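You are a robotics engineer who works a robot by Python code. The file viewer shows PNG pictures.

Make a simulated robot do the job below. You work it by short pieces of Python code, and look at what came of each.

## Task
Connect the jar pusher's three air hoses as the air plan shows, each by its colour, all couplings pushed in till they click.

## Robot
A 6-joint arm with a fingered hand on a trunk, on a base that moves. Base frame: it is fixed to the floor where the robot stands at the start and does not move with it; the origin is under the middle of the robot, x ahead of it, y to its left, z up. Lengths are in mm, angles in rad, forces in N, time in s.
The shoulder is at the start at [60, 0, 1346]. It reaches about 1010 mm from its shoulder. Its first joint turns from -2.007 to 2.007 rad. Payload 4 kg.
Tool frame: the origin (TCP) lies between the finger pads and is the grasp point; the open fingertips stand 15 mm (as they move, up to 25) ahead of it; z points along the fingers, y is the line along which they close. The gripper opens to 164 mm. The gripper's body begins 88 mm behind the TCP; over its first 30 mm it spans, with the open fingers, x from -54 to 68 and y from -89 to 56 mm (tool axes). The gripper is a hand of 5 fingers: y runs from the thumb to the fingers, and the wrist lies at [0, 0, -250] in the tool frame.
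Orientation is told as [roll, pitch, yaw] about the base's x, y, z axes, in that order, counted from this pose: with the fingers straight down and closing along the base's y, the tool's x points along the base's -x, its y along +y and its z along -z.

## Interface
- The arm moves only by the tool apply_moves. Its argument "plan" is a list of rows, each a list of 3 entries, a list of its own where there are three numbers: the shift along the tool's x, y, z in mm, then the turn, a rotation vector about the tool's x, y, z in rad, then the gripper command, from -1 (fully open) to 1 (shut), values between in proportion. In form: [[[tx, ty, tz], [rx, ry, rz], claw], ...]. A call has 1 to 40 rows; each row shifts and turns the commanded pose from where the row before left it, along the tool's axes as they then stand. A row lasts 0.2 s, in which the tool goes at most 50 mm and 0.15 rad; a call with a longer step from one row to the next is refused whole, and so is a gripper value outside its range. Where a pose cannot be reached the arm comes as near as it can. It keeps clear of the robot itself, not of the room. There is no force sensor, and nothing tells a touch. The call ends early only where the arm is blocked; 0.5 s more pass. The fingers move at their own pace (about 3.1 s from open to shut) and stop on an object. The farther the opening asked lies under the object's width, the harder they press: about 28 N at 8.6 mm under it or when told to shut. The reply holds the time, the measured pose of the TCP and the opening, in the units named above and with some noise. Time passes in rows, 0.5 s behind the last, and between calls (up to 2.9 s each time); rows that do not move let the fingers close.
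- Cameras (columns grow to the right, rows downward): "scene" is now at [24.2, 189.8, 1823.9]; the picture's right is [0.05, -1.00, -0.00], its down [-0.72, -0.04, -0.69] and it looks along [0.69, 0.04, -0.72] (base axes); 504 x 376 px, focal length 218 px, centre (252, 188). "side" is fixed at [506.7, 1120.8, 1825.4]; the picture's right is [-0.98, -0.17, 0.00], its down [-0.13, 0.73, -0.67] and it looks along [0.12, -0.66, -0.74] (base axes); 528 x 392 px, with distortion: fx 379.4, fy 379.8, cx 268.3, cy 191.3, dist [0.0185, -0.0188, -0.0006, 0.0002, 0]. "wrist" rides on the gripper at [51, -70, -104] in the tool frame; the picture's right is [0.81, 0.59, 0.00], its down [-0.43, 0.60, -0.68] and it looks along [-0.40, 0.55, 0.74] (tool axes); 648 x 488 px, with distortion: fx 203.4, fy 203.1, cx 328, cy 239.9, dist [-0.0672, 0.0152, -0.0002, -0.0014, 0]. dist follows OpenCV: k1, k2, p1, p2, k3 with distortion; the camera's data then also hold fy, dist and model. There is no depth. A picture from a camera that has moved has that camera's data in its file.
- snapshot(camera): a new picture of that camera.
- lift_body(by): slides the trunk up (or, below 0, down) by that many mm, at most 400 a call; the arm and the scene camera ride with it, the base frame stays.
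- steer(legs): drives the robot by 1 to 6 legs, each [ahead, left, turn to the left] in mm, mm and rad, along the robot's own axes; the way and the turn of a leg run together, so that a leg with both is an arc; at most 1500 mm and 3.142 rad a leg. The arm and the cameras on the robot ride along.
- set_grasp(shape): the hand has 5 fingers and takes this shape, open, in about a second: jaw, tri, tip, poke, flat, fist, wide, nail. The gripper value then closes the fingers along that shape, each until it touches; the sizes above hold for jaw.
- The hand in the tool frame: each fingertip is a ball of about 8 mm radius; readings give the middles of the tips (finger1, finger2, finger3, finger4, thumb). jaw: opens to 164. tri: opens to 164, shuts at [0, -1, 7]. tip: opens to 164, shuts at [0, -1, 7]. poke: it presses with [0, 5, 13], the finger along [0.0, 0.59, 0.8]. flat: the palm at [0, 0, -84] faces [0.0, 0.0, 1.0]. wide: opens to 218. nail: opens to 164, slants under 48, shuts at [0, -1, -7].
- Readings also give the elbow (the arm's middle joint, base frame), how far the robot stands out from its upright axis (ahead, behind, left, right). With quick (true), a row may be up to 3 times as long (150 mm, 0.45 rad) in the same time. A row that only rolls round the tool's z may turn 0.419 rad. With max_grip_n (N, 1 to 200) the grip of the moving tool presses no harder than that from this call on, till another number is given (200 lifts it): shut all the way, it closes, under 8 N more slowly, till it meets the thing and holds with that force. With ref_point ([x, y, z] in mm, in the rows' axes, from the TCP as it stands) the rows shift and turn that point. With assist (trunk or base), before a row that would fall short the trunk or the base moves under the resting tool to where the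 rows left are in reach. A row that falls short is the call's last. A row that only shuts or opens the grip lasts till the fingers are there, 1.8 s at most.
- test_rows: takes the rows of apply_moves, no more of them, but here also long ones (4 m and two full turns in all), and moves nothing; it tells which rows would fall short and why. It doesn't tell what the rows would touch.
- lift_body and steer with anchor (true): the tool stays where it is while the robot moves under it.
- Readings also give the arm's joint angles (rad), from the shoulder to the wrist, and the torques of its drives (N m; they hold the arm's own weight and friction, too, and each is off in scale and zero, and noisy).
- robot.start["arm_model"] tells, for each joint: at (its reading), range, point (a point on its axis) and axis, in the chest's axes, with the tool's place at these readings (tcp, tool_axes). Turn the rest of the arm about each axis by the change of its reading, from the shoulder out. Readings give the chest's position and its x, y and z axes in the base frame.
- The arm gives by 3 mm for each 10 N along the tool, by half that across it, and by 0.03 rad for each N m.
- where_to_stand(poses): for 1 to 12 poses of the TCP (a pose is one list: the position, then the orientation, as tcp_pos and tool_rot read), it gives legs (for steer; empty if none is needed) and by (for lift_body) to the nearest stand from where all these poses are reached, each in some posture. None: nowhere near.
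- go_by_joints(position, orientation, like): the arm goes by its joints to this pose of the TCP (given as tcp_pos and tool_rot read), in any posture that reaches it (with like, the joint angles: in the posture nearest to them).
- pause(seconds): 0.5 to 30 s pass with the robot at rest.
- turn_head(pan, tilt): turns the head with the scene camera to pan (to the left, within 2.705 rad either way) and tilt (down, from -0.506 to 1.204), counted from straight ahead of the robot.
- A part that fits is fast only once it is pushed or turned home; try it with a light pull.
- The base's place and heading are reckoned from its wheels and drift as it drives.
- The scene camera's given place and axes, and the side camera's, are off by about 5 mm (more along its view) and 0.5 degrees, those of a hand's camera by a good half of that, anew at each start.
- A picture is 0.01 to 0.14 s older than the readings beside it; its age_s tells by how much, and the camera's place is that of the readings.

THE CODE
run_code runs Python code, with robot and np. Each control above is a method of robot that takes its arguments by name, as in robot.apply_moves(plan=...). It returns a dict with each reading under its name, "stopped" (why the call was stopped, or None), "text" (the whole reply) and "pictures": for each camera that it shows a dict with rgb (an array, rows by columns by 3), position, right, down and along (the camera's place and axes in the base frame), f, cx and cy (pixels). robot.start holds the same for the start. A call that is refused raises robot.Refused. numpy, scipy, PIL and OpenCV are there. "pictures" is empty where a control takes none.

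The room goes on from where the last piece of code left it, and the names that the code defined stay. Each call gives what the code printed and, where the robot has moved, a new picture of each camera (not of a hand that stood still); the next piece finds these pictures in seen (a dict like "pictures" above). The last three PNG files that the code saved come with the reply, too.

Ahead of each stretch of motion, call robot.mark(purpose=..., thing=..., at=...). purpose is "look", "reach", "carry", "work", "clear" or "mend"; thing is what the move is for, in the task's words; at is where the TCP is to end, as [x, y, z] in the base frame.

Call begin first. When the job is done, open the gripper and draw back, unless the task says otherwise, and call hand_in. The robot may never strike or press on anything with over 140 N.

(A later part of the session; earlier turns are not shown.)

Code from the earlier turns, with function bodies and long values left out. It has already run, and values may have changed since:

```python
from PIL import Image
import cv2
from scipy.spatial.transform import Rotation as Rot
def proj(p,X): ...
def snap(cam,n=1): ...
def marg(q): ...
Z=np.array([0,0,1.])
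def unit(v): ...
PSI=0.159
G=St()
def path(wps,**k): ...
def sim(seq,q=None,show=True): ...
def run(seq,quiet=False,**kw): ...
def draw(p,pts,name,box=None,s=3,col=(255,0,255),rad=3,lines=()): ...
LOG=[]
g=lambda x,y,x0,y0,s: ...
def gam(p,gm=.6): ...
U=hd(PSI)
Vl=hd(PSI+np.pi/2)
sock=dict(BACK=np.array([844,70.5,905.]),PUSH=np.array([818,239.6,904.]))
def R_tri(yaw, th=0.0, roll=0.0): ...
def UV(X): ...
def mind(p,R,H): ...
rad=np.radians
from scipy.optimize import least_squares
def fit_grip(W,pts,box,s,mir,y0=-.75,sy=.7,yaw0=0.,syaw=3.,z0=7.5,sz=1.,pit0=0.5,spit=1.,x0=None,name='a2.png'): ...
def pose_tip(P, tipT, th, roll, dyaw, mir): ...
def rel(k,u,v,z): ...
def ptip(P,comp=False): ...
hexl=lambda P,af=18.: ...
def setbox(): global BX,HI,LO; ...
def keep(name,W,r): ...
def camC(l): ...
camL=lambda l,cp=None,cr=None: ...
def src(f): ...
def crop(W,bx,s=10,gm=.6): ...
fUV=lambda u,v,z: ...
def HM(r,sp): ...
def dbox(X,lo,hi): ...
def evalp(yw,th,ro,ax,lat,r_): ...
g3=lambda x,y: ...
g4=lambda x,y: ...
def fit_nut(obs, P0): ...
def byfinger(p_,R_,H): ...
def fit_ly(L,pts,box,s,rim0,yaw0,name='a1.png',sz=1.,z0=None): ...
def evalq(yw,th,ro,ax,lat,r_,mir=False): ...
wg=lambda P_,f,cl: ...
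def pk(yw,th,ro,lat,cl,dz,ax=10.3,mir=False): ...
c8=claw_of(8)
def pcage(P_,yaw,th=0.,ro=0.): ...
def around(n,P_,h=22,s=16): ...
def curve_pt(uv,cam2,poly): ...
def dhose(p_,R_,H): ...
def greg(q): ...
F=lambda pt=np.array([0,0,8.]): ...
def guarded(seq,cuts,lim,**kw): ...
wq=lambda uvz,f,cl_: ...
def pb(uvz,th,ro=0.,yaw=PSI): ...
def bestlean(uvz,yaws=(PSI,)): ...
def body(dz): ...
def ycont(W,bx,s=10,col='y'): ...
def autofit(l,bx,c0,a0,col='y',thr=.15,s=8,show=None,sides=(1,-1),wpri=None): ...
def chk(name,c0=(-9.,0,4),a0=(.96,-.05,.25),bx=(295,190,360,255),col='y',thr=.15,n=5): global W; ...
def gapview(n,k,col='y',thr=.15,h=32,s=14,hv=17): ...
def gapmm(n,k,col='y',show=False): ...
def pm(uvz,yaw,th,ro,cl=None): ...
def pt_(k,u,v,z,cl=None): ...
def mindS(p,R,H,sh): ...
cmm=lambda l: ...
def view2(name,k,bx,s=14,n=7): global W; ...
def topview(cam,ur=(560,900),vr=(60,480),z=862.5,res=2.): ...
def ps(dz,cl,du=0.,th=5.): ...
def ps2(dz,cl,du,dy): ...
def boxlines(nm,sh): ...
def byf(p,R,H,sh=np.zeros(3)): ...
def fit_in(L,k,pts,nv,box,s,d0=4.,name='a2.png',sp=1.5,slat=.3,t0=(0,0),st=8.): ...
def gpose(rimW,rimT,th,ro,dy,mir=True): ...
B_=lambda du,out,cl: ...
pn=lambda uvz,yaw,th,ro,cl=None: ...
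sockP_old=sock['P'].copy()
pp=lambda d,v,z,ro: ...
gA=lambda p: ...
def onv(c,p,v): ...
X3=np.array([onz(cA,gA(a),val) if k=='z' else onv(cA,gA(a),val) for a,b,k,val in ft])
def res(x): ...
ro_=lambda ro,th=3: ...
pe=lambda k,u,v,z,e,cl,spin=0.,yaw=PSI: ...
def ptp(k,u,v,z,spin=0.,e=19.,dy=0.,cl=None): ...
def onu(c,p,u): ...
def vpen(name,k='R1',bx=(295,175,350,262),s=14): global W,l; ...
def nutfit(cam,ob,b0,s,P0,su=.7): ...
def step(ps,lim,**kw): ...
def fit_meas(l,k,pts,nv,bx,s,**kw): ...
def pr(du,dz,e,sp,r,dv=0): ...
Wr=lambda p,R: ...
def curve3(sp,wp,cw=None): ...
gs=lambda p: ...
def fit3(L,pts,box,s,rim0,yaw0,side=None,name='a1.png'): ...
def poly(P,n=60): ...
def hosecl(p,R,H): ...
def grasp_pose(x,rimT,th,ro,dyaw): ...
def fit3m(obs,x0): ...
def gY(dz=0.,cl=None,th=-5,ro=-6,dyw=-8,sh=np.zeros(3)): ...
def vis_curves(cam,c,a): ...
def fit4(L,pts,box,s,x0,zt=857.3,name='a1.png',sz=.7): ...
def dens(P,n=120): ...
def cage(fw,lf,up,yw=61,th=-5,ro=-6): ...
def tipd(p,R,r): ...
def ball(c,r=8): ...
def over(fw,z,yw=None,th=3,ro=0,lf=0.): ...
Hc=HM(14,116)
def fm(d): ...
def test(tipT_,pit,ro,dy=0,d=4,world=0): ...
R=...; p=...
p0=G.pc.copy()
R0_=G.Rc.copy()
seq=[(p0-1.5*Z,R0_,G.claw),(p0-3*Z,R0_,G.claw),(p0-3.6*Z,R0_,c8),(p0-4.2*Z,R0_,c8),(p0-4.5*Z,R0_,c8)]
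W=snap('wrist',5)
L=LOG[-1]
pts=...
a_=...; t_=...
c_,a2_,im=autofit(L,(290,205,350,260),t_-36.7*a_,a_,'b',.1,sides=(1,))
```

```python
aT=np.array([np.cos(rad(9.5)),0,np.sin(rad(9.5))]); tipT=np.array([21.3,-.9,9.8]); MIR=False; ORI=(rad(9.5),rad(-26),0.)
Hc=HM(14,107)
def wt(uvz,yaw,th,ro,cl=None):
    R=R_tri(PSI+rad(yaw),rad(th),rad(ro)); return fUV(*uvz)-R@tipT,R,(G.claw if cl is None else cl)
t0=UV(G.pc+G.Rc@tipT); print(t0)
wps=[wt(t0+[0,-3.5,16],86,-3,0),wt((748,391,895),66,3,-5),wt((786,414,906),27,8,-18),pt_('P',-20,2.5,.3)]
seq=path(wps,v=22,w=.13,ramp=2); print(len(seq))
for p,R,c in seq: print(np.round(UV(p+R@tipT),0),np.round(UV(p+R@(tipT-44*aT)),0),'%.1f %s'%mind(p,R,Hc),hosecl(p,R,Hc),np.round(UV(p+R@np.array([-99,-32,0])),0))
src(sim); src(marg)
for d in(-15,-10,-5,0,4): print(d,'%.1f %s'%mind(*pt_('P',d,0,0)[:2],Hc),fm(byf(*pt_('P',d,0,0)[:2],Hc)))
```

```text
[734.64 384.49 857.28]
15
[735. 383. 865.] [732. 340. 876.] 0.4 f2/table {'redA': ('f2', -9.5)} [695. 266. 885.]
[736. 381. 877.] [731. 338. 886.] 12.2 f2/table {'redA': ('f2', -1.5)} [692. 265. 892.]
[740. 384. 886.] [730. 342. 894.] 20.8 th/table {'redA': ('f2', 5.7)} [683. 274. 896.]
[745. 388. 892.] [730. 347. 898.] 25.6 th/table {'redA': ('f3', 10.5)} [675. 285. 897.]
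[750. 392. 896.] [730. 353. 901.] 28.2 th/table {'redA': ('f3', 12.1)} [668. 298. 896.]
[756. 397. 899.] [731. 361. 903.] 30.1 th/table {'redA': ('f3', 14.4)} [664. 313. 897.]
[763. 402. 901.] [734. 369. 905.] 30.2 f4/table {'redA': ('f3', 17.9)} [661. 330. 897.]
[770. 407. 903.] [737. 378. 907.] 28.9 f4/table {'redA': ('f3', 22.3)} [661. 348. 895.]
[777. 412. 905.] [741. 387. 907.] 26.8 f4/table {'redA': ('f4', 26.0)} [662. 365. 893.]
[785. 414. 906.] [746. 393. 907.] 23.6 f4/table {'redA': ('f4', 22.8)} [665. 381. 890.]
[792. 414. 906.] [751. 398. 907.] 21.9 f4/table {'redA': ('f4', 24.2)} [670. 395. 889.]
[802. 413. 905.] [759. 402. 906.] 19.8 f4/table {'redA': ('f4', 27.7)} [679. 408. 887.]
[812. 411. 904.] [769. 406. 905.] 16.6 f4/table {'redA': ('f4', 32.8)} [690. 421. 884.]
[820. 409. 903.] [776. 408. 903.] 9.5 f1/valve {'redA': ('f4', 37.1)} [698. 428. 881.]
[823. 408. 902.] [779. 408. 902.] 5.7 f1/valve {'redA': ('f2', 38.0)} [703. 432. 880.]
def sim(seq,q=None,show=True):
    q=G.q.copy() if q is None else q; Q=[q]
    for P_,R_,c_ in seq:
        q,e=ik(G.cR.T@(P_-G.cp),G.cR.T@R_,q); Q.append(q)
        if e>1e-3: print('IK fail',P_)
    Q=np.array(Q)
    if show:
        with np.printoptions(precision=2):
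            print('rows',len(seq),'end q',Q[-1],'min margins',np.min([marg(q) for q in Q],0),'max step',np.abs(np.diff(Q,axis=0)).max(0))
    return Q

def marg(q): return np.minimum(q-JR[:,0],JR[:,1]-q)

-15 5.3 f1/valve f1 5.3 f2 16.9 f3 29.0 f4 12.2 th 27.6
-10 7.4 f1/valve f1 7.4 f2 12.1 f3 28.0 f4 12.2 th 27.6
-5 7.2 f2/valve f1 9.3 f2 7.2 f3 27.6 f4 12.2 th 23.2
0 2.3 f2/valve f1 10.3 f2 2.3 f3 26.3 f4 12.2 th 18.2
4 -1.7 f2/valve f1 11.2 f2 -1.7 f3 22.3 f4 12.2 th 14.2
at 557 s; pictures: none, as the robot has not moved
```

```python
ORI=(rad(11),rad(-27),rad(-1))
wps=[wt(t0+[0,-3.5,16],86,-3,0),wt((748,391,895),66,3,-5),wt((786,415,906),27,8,-18),pt_('P',-20,4,.3)]
seq=path(wps,v=22,w=.13,ramp=2); sim(seq); print('%.1f %s'%mind(*seq[-1][:2],Hc))
robot.mark(purpose="carry",thing="blue hose's free coupling to valve port P",at=[float(x) for x in pt_('P',3,0,0)[0]])
run(seq,max_grip_n=14)
W=snap('wrist',1); W=snap('wrist',5); keep('c0h',W,G.r); print(F())
Image.fromarray(crop(W,(280,160,420,290),11,.7)).save('a1.png')
Image.fromarray(crop(W,(100,20,560,400),3,.7)).save('a2.png')
```

```text
rows 15 end q [-0.95  0.8   1.64 -0.57  0.99  2.72] min margins [1.   0.81 0.45 2.26 0.42 0.28] max step [0.04 0.06 0.09 0.12 0.09 0.26]
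7.0 f1/valve
t 560.0 p [726.6 535.  912. ] err [1.5 1.6 4.3] rot err mrad [-1.4 -2.5  3. ] open 15.0
 tips [[89.0, -30.0, 5.2], [7.3, 10.4, 5.1], [-6.7, 11.4, 5.0], [-88.9, -28.9, 5.5], [0.3, -14.6, 6.3]]
 q [-0.956, 0.787, 0.0, 1.641, -0.564, 0.998, 2.714] tau [0.7, -25.24, 1.03, -5.35, -0.4, 0.25, -0.13]
[ 0.05 -0.19 -0.29]
at 560 s; pictures: scene, wrist, side, a1.png, a2.png
```

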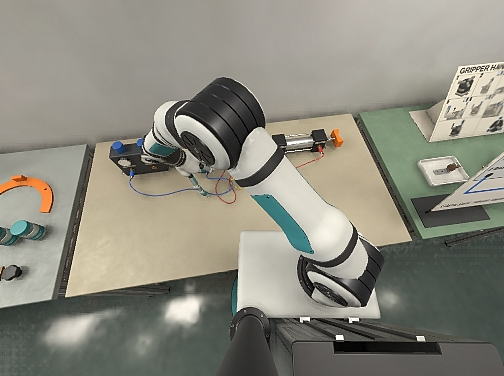

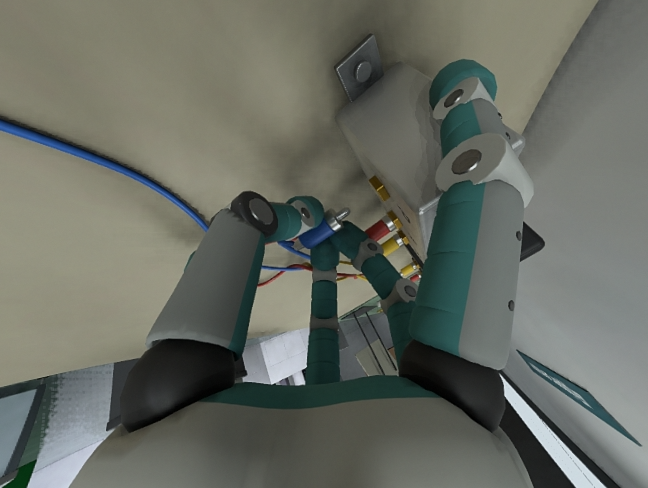

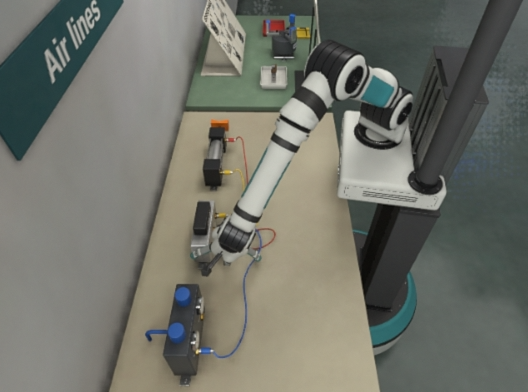

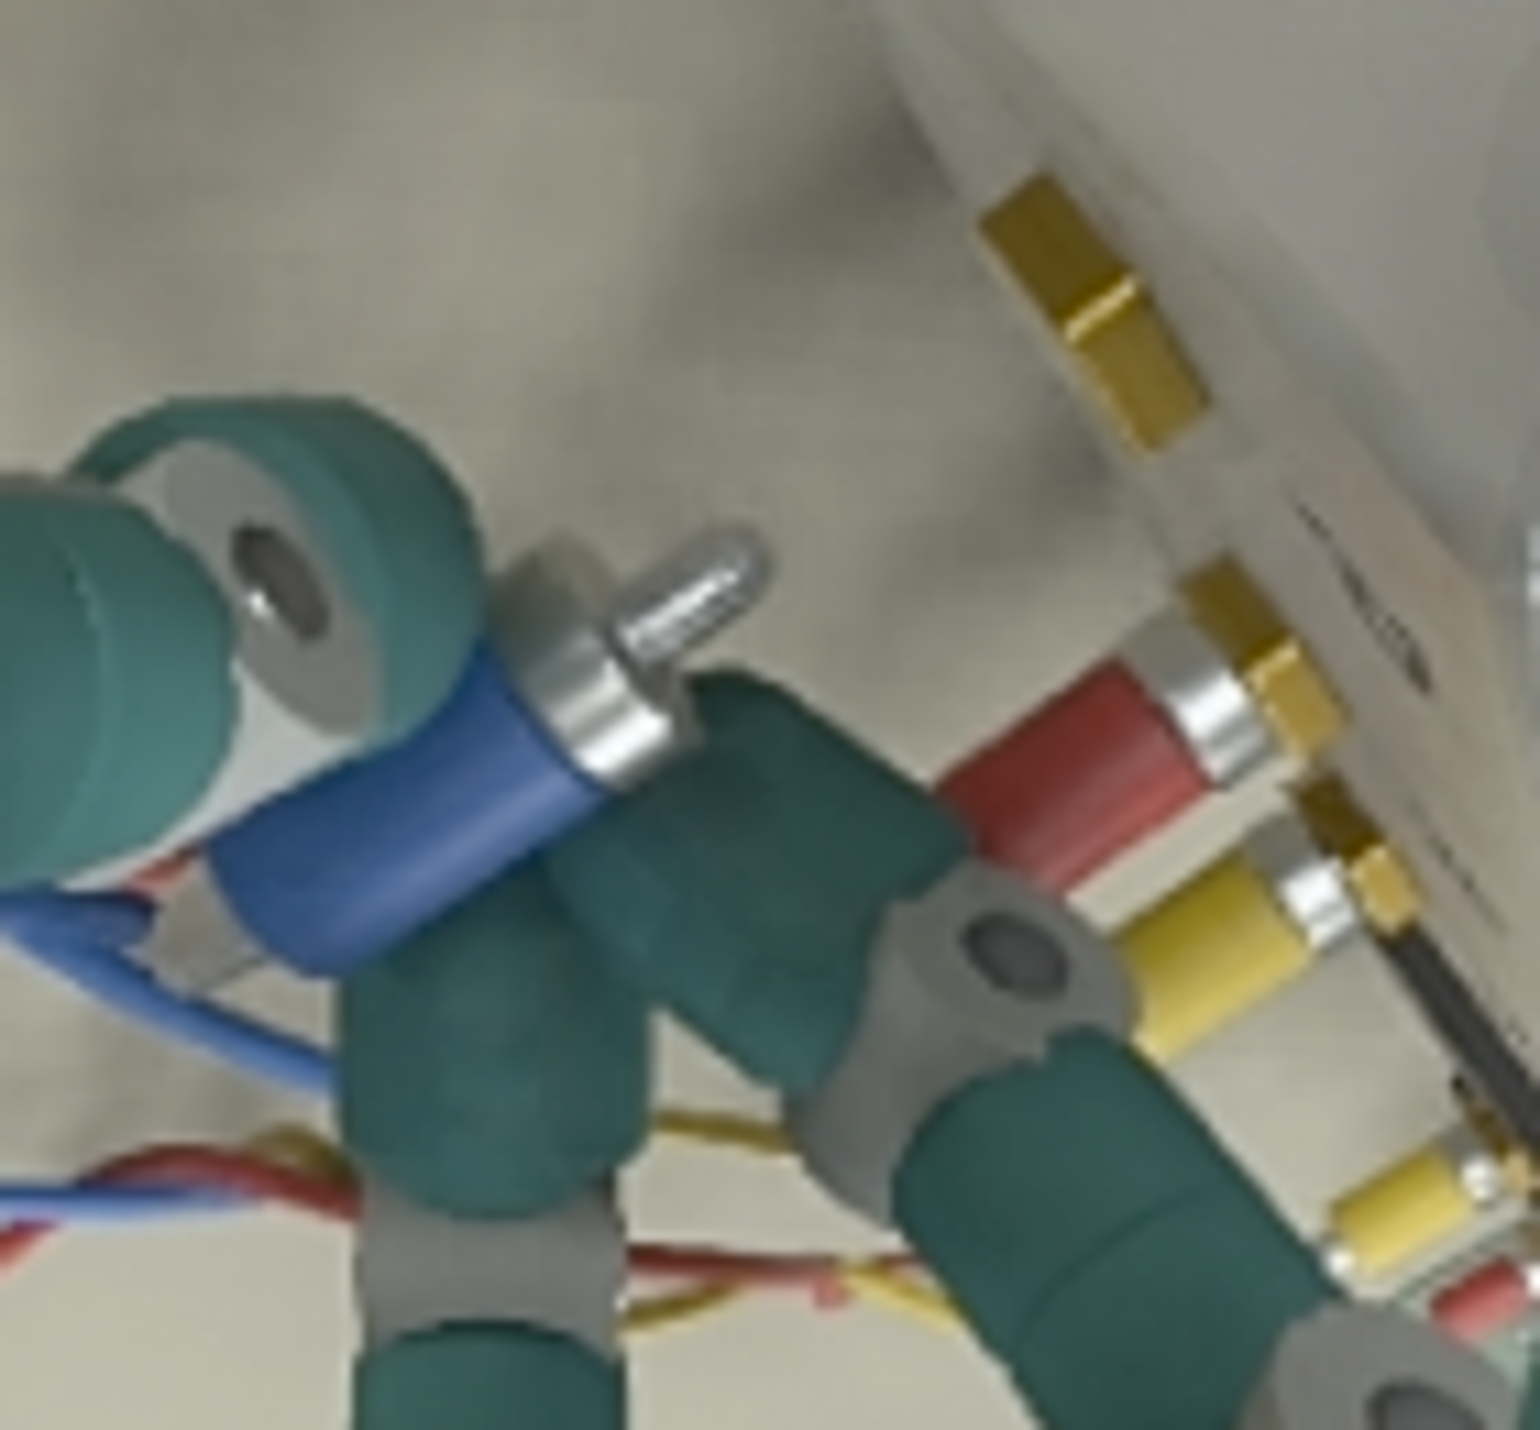

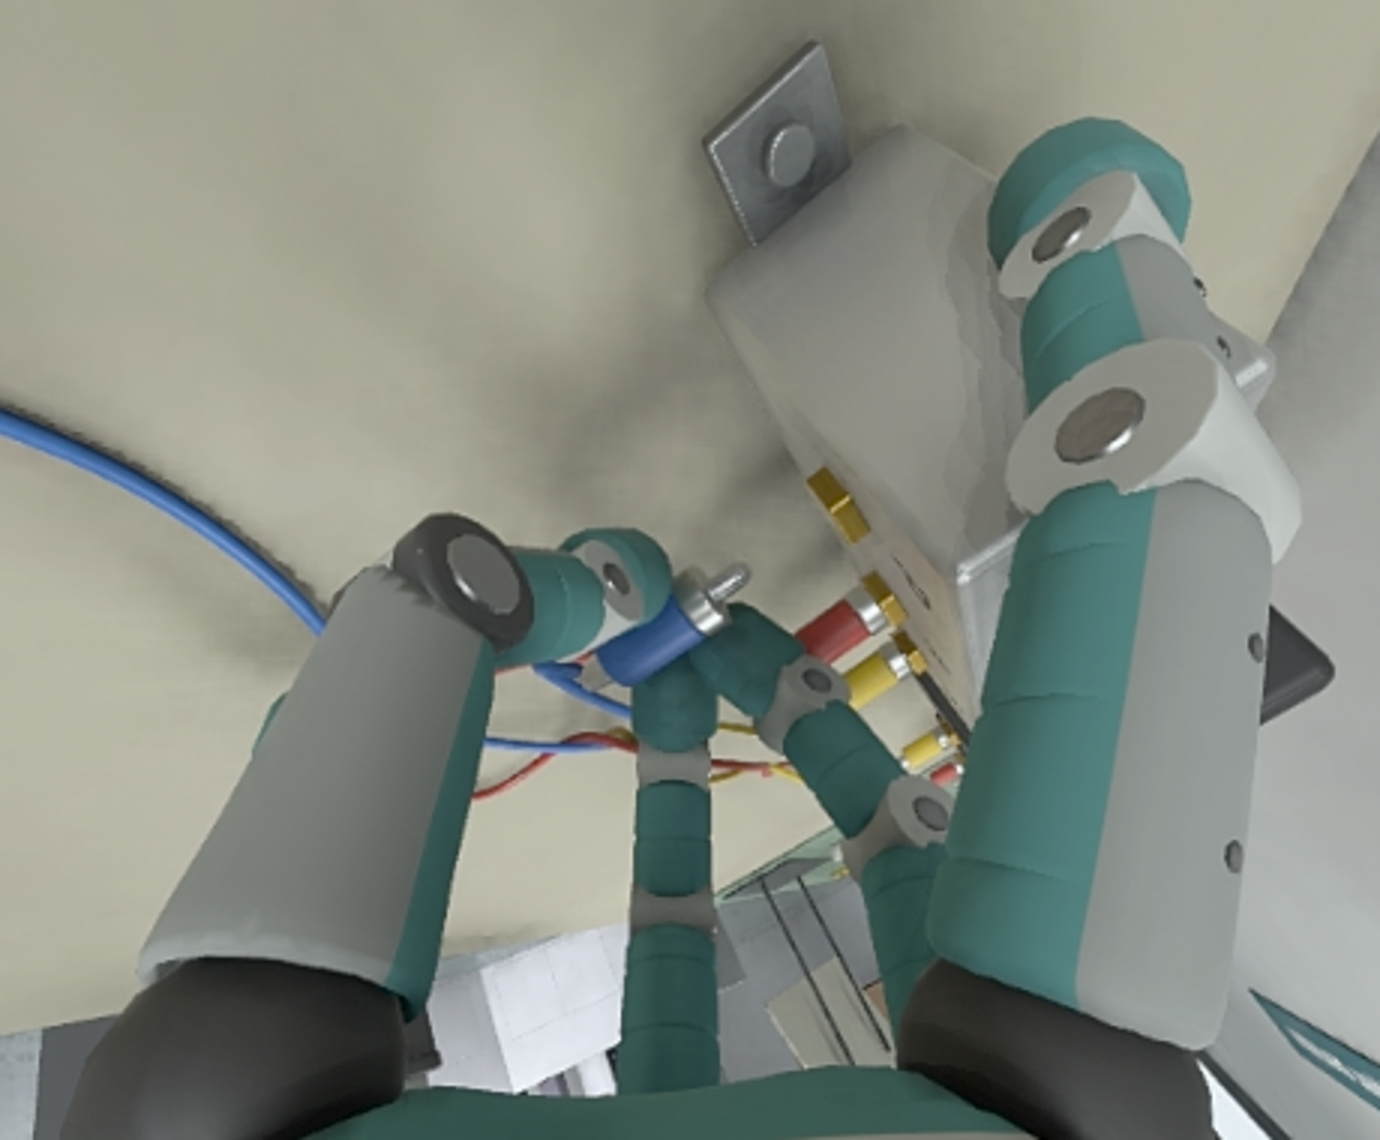

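```python
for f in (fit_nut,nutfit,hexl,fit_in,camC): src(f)
L=LOG[-1]; bx=(280,160,420,290)
pts={'s':[(208,850),(600,800),(470,890),(345,970)],'rim':[(215,880),(255,935),(300,972)],'front':[(490,640),(525,702),(580,772)],'collar':[(575,575),(612,650),(668,722)],'n':[(715,528),(635,590),(765,592),(675,665)]}
t_,a_=fit_grip(L['W'],pts,bx,11,False,y0=-1.5,sy=.5,z0=5.5,sz=3,pit0=9,spit=10,syaw=5,x0=[-14,-1,4,rad(8),0],name='a2.png')
draw(gam(camL(L),.7),[],'a1.png',bx,11,lines=[hexl(sock['P'],16),hexl(sock['P']+5*U,16),hexl(sock['A'],16),hexl(sock['B'],16)],col=(0,255,255))
print(gapmm('c0h','A','r'),gapmm('c0h','B','y'))
```

```text
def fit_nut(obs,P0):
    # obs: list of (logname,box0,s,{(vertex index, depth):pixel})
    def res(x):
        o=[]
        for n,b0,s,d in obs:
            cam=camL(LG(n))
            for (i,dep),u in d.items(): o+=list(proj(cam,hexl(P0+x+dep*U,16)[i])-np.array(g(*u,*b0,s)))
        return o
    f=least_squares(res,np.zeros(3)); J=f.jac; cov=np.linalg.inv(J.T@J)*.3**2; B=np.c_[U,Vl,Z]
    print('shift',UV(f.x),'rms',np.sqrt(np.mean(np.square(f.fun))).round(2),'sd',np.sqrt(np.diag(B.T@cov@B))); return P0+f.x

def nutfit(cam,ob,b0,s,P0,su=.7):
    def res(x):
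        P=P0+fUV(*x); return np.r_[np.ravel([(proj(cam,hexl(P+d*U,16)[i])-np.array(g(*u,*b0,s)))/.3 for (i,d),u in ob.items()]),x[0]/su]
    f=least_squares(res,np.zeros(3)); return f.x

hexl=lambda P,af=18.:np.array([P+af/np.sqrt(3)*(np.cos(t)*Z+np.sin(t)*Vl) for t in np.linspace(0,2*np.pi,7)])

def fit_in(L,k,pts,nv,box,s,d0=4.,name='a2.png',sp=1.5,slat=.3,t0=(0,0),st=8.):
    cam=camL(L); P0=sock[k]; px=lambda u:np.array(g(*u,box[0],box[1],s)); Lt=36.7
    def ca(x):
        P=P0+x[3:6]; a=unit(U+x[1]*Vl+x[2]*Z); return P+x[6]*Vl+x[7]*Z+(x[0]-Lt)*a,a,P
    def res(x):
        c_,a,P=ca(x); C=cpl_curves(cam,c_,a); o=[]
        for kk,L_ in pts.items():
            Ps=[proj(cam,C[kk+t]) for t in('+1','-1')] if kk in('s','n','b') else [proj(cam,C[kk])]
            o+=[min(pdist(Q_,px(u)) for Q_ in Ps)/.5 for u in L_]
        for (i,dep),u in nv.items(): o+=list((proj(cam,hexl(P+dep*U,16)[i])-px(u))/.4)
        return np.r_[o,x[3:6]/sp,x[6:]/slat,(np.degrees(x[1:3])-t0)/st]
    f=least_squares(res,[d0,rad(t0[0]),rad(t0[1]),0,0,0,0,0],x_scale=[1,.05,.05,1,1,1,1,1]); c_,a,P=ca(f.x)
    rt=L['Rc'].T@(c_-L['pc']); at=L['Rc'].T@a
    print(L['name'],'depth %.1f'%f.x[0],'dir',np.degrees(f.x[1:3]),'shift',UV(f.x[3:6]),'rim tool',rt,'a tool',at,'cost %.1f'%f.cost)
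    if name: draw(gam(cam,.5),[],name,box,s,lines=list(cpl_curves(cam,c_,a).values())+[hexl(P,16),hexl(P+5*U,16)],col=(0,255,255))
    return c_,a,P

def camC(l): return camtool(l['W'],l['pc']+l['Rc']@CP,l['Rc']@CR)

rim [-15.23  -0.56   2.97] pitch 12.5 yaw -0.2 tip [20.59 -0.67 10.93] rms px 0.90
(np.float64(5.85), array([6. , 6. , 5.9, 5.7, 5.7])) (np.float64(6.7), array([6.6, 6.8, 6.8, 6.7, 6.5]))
at 560 s; pictures: a2.png, a1.png
```

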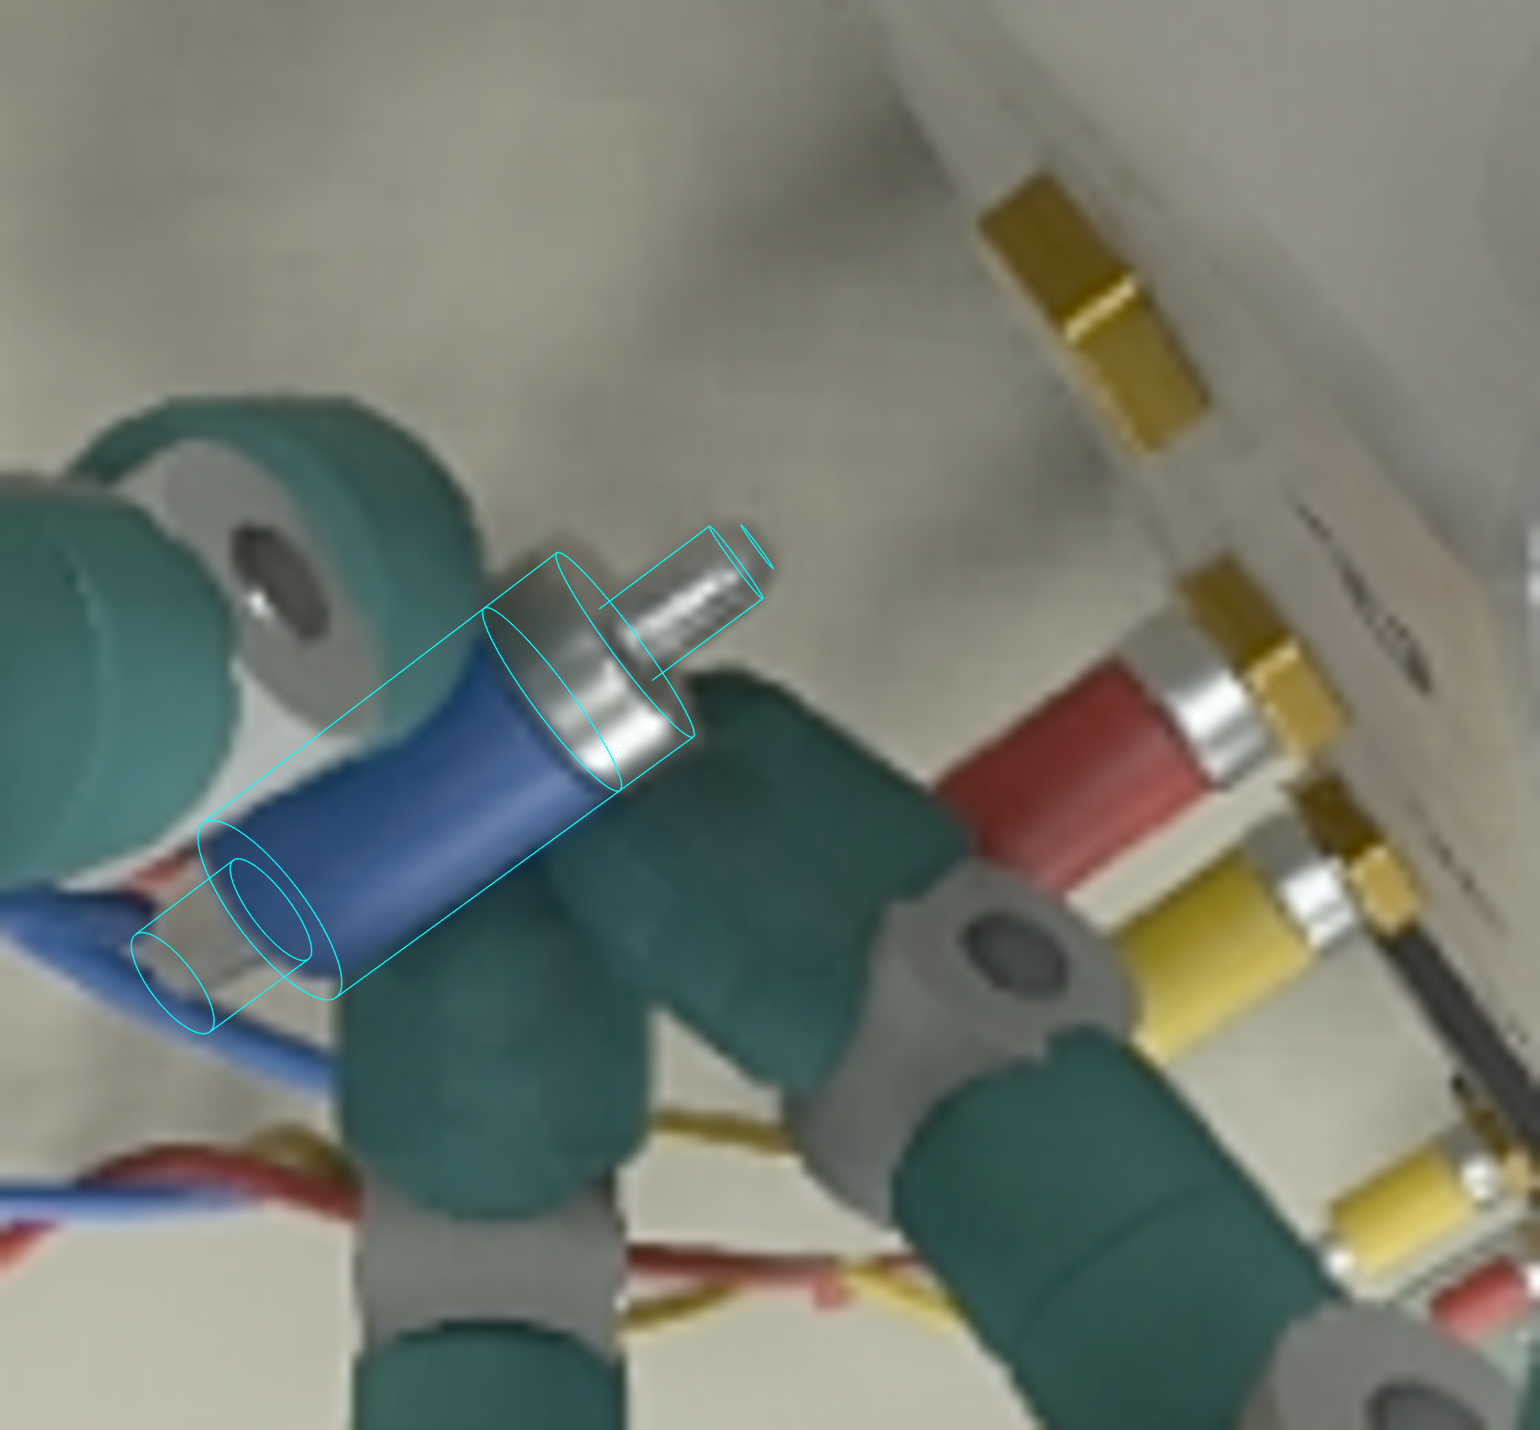

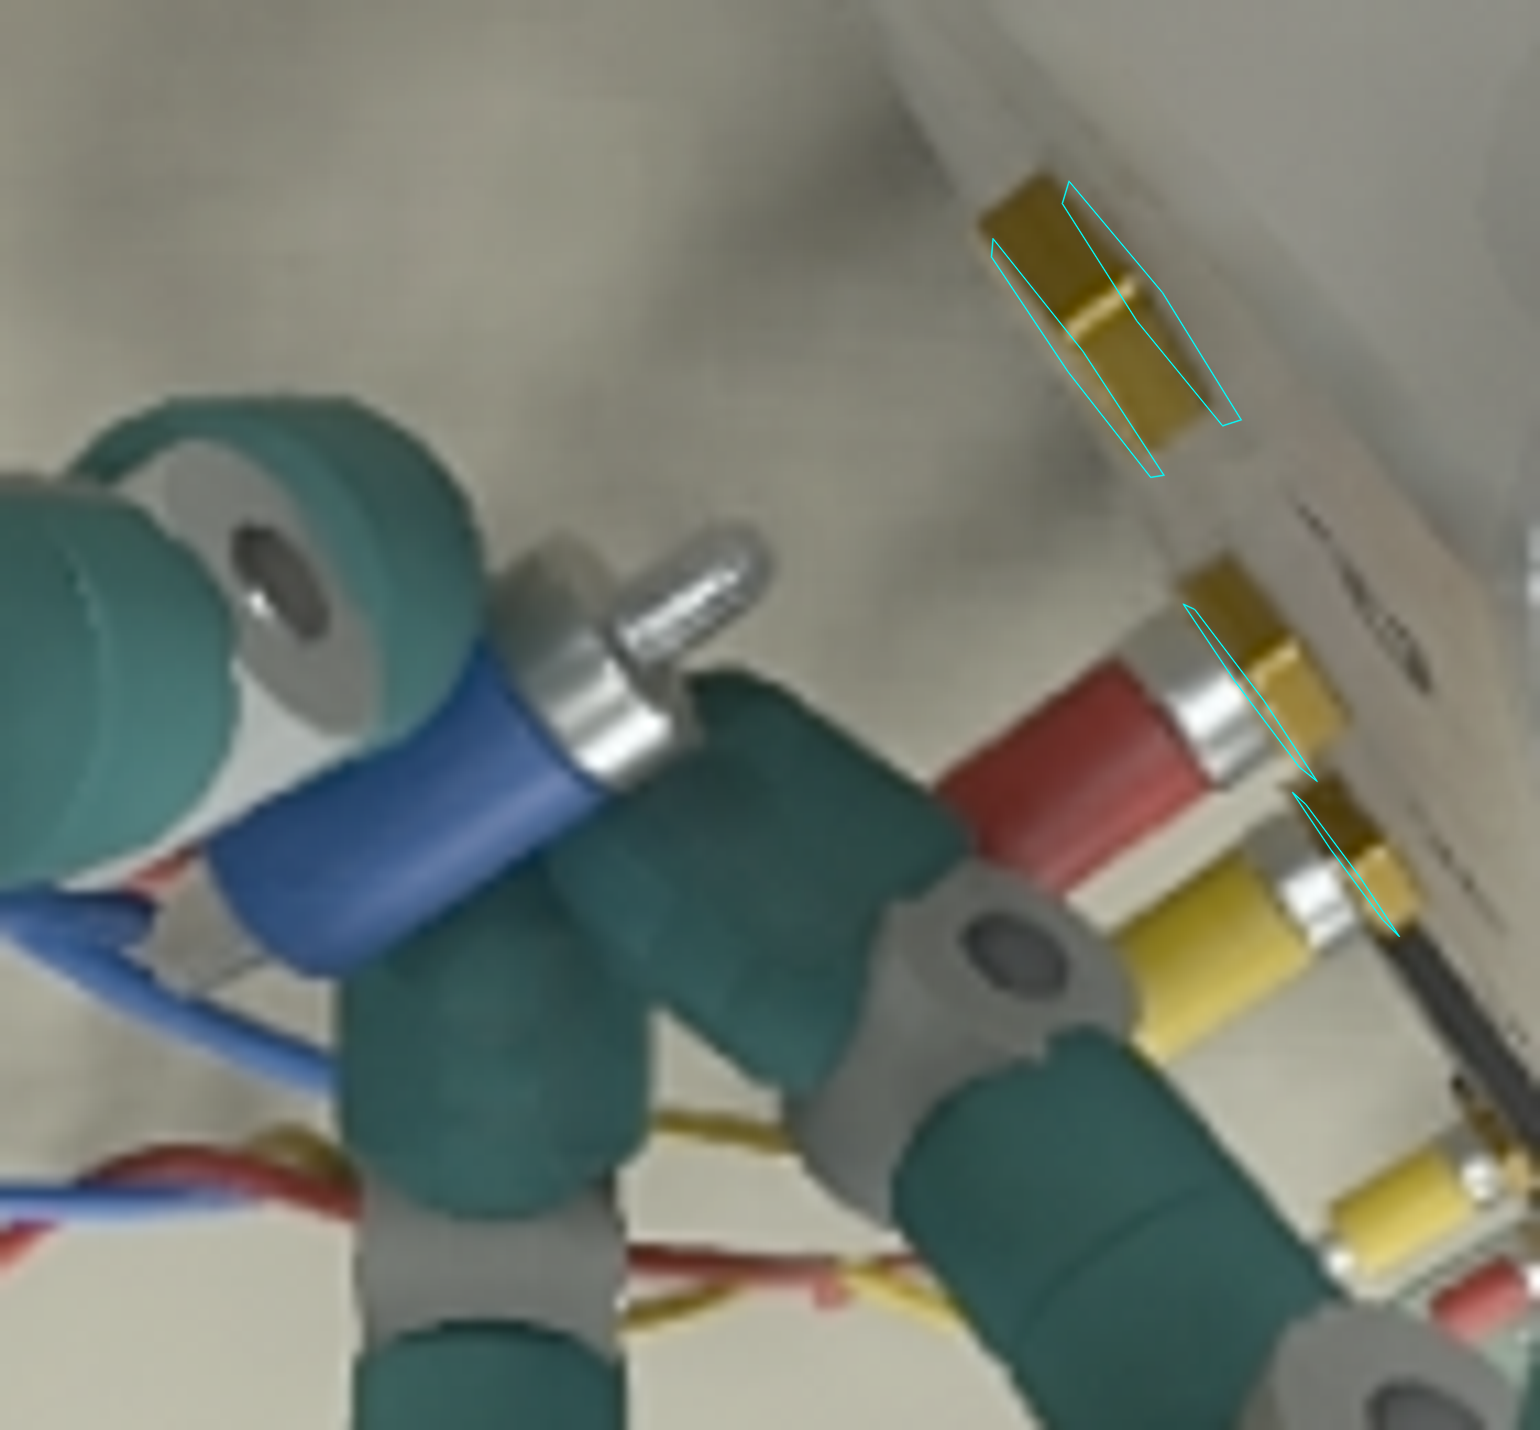

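```python
print(np.round(UV(np.array(X3 if not isinstance(X3,dict) else list(X3.values()))),1), UV(sockP_old)); 
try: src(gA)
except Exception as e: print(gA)
cm=camL(L); X3a=np.array(X3 if not isinstance(X3,dict) else list(X3.values()))+(sock['P']-sockP_old)
bx2=(310,20,420,130); im=crop(L['W'],bx2,13,.7).copy()
for i,u in enumerate(proj(cm,X3a)):
    c=tuple(np.round((u-np.array(bx2[:2])+.5)*13-.5).astype(int)); cv2.circle(im,c,5,(255,0,0),1); cv2.putText(im,str(i),(c[0]+6,c[1]),0,.8,(255,255,0),2)
Image.fromarray(im).save('a1.png')
print([np.round((u-np.array(bx[:2])+.5)*11) for u in proj(cm,hexl(sock['P'],16))])
```

```text
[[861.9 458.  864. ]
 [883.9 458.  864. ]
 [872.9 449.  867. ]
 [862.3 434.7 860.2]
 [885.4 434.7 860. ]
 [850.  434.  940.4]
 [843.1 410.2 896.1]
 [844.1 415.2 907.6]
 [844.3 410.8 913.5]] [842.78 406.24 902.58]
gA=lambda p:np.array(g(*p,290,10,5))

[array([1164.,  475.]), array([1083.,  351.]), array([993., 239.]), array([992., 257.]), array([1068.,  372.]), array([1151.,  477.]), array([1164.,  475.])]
at 560 s; pictures: a1.png
```

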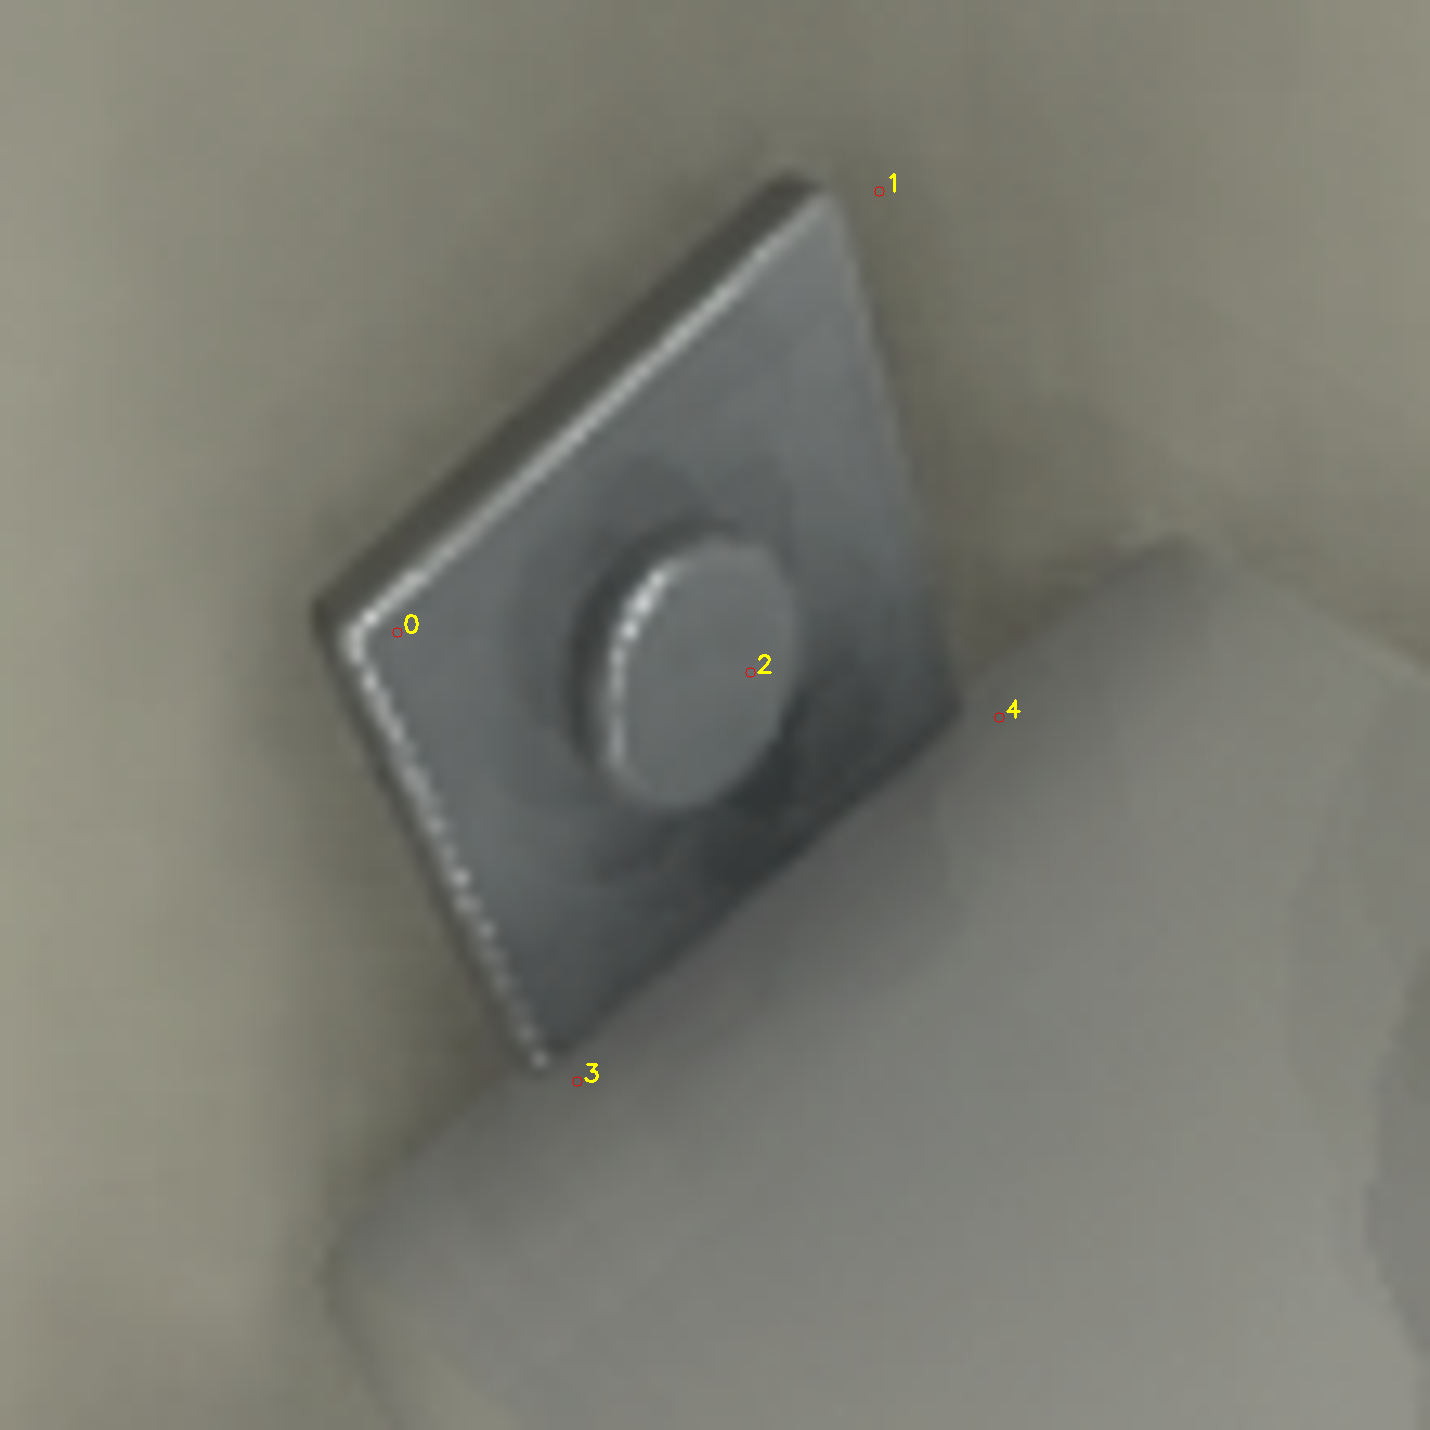

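```python
def locP(L,obs,nut,srot=.3):
    cm=camL(L); X=np.array(X3)+(sock['P']-sockP_old)
    def res(x):
        Rr=Rot.from_rotvec(x[3:]).as_matrix(); f=lambda P_:sock['P']+(P_-sock['P'])@Rr.T+x[:3]
        o=[(proj(cm,f(X[i]))-u)/s_ for i,u,s_ in obs]+[(proj(cm,f(hexl(sock['P']+d*U,16)[i]))-u)/.35 for (i,d),u in nut.items()]
        return np.r_[np.ravel(o),x[3:]/rad(srot)]
    f=least_squares(res,np.zeros(6),x_scale=[1,1,1,.01,.01,.01]); B=np.c_[U,Vl,Z]; cov=np.linalg.inv(f.jac.T@f.jac)[:3,:3]
    print('shift',UV(f.x[:3]),'rot',np.degrees(f.x[3:]),'cost %.1f'%f.cost,'sd',np.sqrt(np.diag(B.T@cov@B))); return f.x[:3]
g2=lambda u:np.array(g(*u,310,20,13)); g1=lambda u:np.array(g(*u,280,160,11))
obs=[(0,g2((352,635)),.4),(1,g2((832,195)),.4),(2,g2((703,672)),.4),(3,g2((540,1065)),.8),(4,g2((962,708)),.8),(5,np.array(g(962,575,100,20,3)),1.2)]
nut={(0,0):g1((1152,455)),(0,4.5):g1((1212,405)),(1,0):g1((1068,335)),(1,4.5):g1((1138,280)),(2,0):g1((978,222)),(2,4.5):g1((1045,172))}
dP=locP(L,obs,nut); locP(L,obs,{}); locP(L,[],nut); locP(L,obs,nut,1.)
print(UV(unit(sock['P']-camL(L)['position'])))
for y0 in(-2.2,-1.4,-.6): fit_grip(L['W'],pts,bx,11,False,y0=y0,sy=.05,z0=5.5,sz=30,pit0=9,spit=10,syaw=2,x0=[-14,-1,4,rad(8),0],name='a2.png')
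```

```text
shift [-0.07 -0.35 -1.69] rot [-0.02  0.49  0.56] cost 8.6 sd [0.1  0.24 0.22]
shift [-0.97  0.34 -1.17] rot [0.03 0.18 0.12] cost 2.4 sd [0.32 0.44 0.62]
shift [ 0.08 -1.25 -2.25] rot [0.01 0.07 0.03] cost 1.5 sd [0.17 1.39 0.87]
shift [ 0.03 -0.7  -1.95] rot [0.51 0.61 0.81] cost 4.9 sd [0.11 0.37 0.32]
[ 0.07 -0.85 -0.52]
rim [-13.82  -1.92   1.35] pitch 9.5 yaw -1.5 tip [22.36 -2.89  7.41] rms px 1.03
rim [-14.52  -1.25   2.2 ] pitch 10.9 yaw -0.8 tip [21.52 -1.75  9.16] rms px 0.96
rim [-15.24  -0.56   2.96] pitch 12.6 yaw -0.2 tip [20.59 -0.66 10.94] rms px 0.90
at 560 s; pictures: a2.png
```

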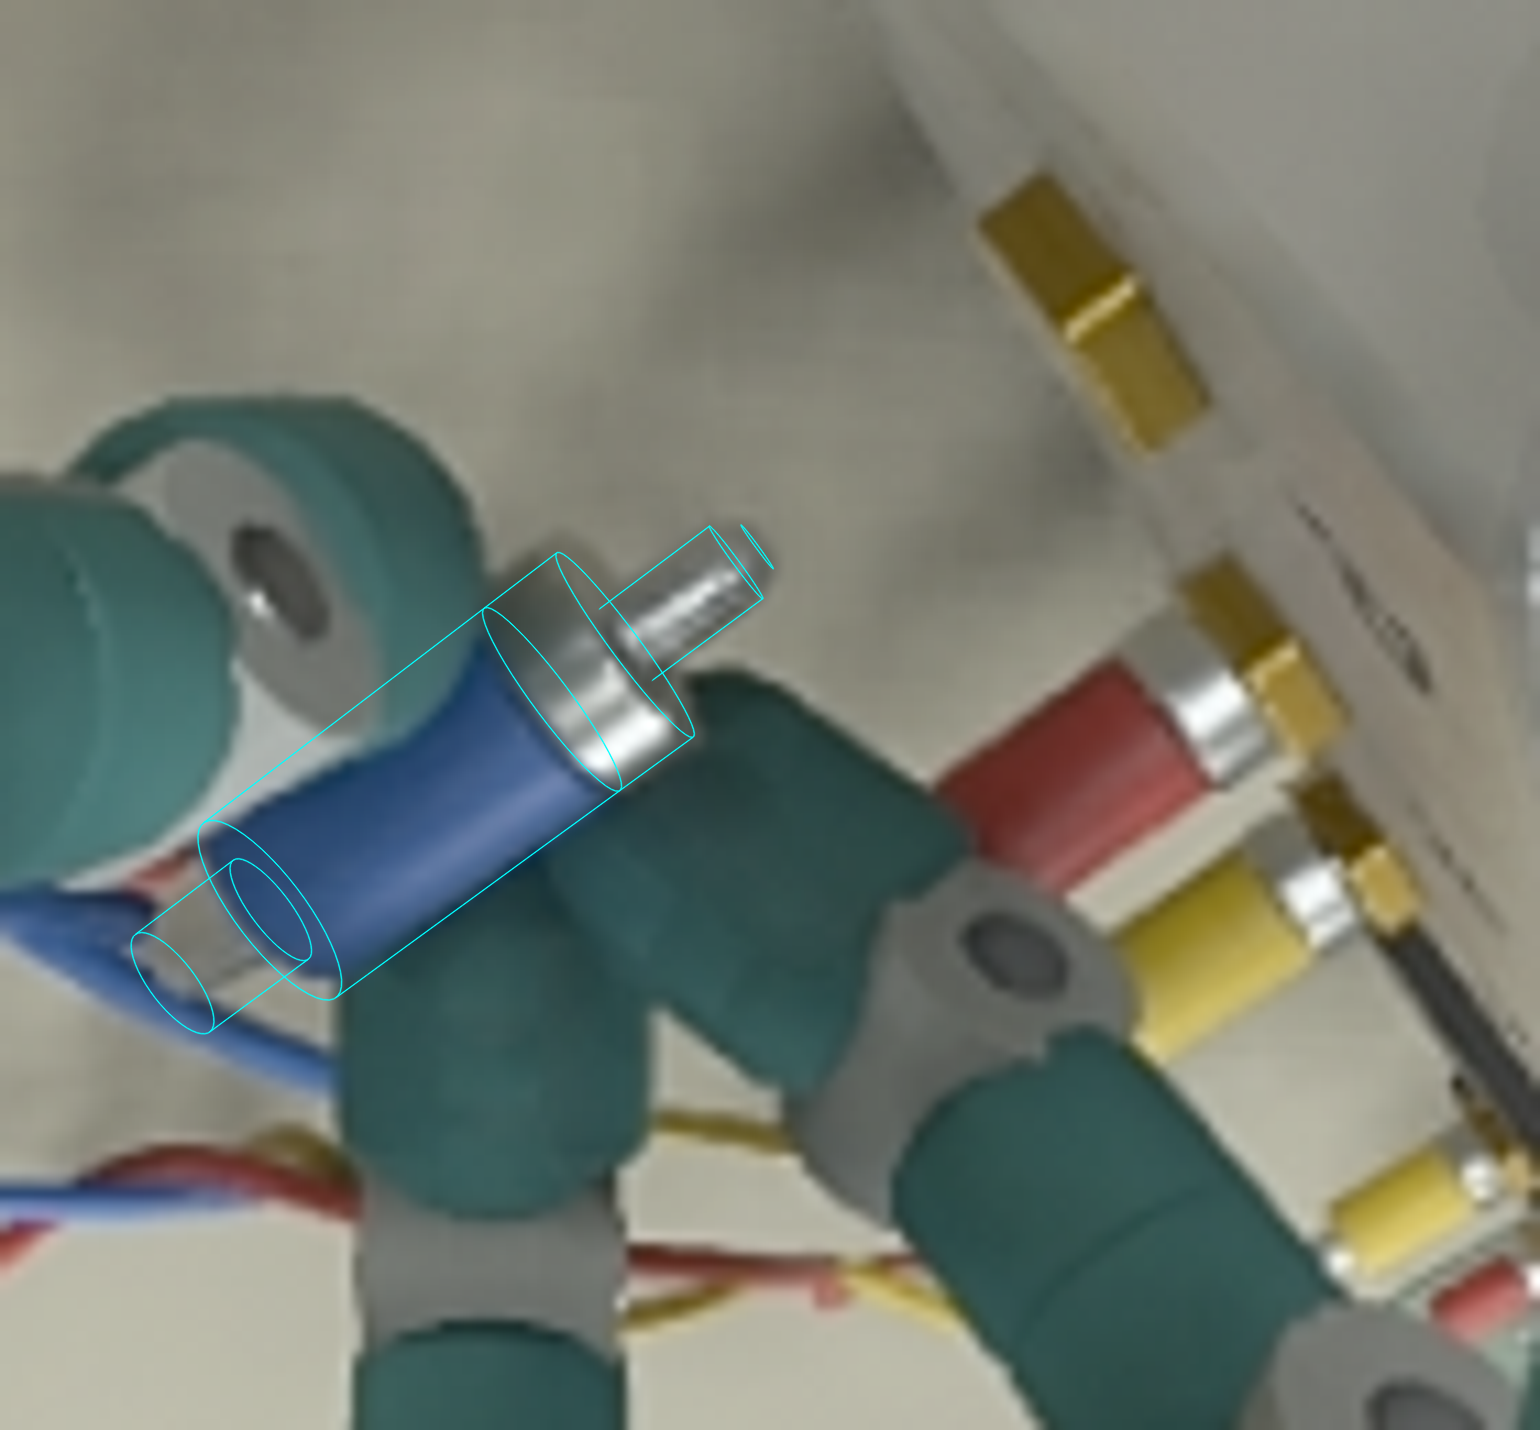

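```python
sock['P']=sock['P']+dP; setbox(); Hc=HM(14,94)
tipT=np.array([21.5,-1.6,9.3]); aT=unit(np.array([np.cos(rad(11)),-.012,np.sin(rad(11))]))
ORI=(rad(13.3),rad(-27),rad(-1.5))
p,R=ptip(rel('P',4,0,0)); print(np.degrees(UV(R@aT)[1:]),fm(byf(p,R,Hc)),mind(p,R,Hc))
seq=path([pt_('P',-9,1,0.3),pt_('P',-2,0,0)],v=6,w=.05,ramp=1); sim(seq); print([round(float(mind(p,R,Hc)[0]),1) for p,R,c in seq])
run(seq)
view2('c0i','P',(310,180,380,240),20)
```

```text
[0.34 2.4 ] f1 2.4 f2 1.1 f3 22.7 f4 -1.2 th 14.0 (np.float64(-1.2082552522158494), 'f4/table')
rows 5 end q [-0.94  0.81  1.63 -0.62  0.96  2.74] min margins [1.   1.1  0.91 2.24 0.42 0.25] max step [0.01 0.01 0.01 0.02 0.02 0.02]
[-2.4, -4.0, -4.1, -2.0, -1.2]
t 561.7 p [745.  531.8 908.2] err [1.6 1.  3.6] rot err mrad [-5.   1.4 -0.6] open 15.1
 tips [[89.0, -30.0, 5.2], [7.3, 10.4, 5.1], [-5.8, 11.2, 5.0], [-88.9, -28.9, 5.5], [0.3, -14.6, 6.3]]
 q [-0.937, 0.805, 0.0, 1.627, -0.614, 0.976, 2.738] tau [-0.42, -25.56, 1.11, -5.75, -0.42, 0.23, -0.14]
F [-0.51  0.66  0.73] tip cmd [-2.  0.  0.]
at 562 s; pictures: scene, wrist, side, a1.png, a2.png
```

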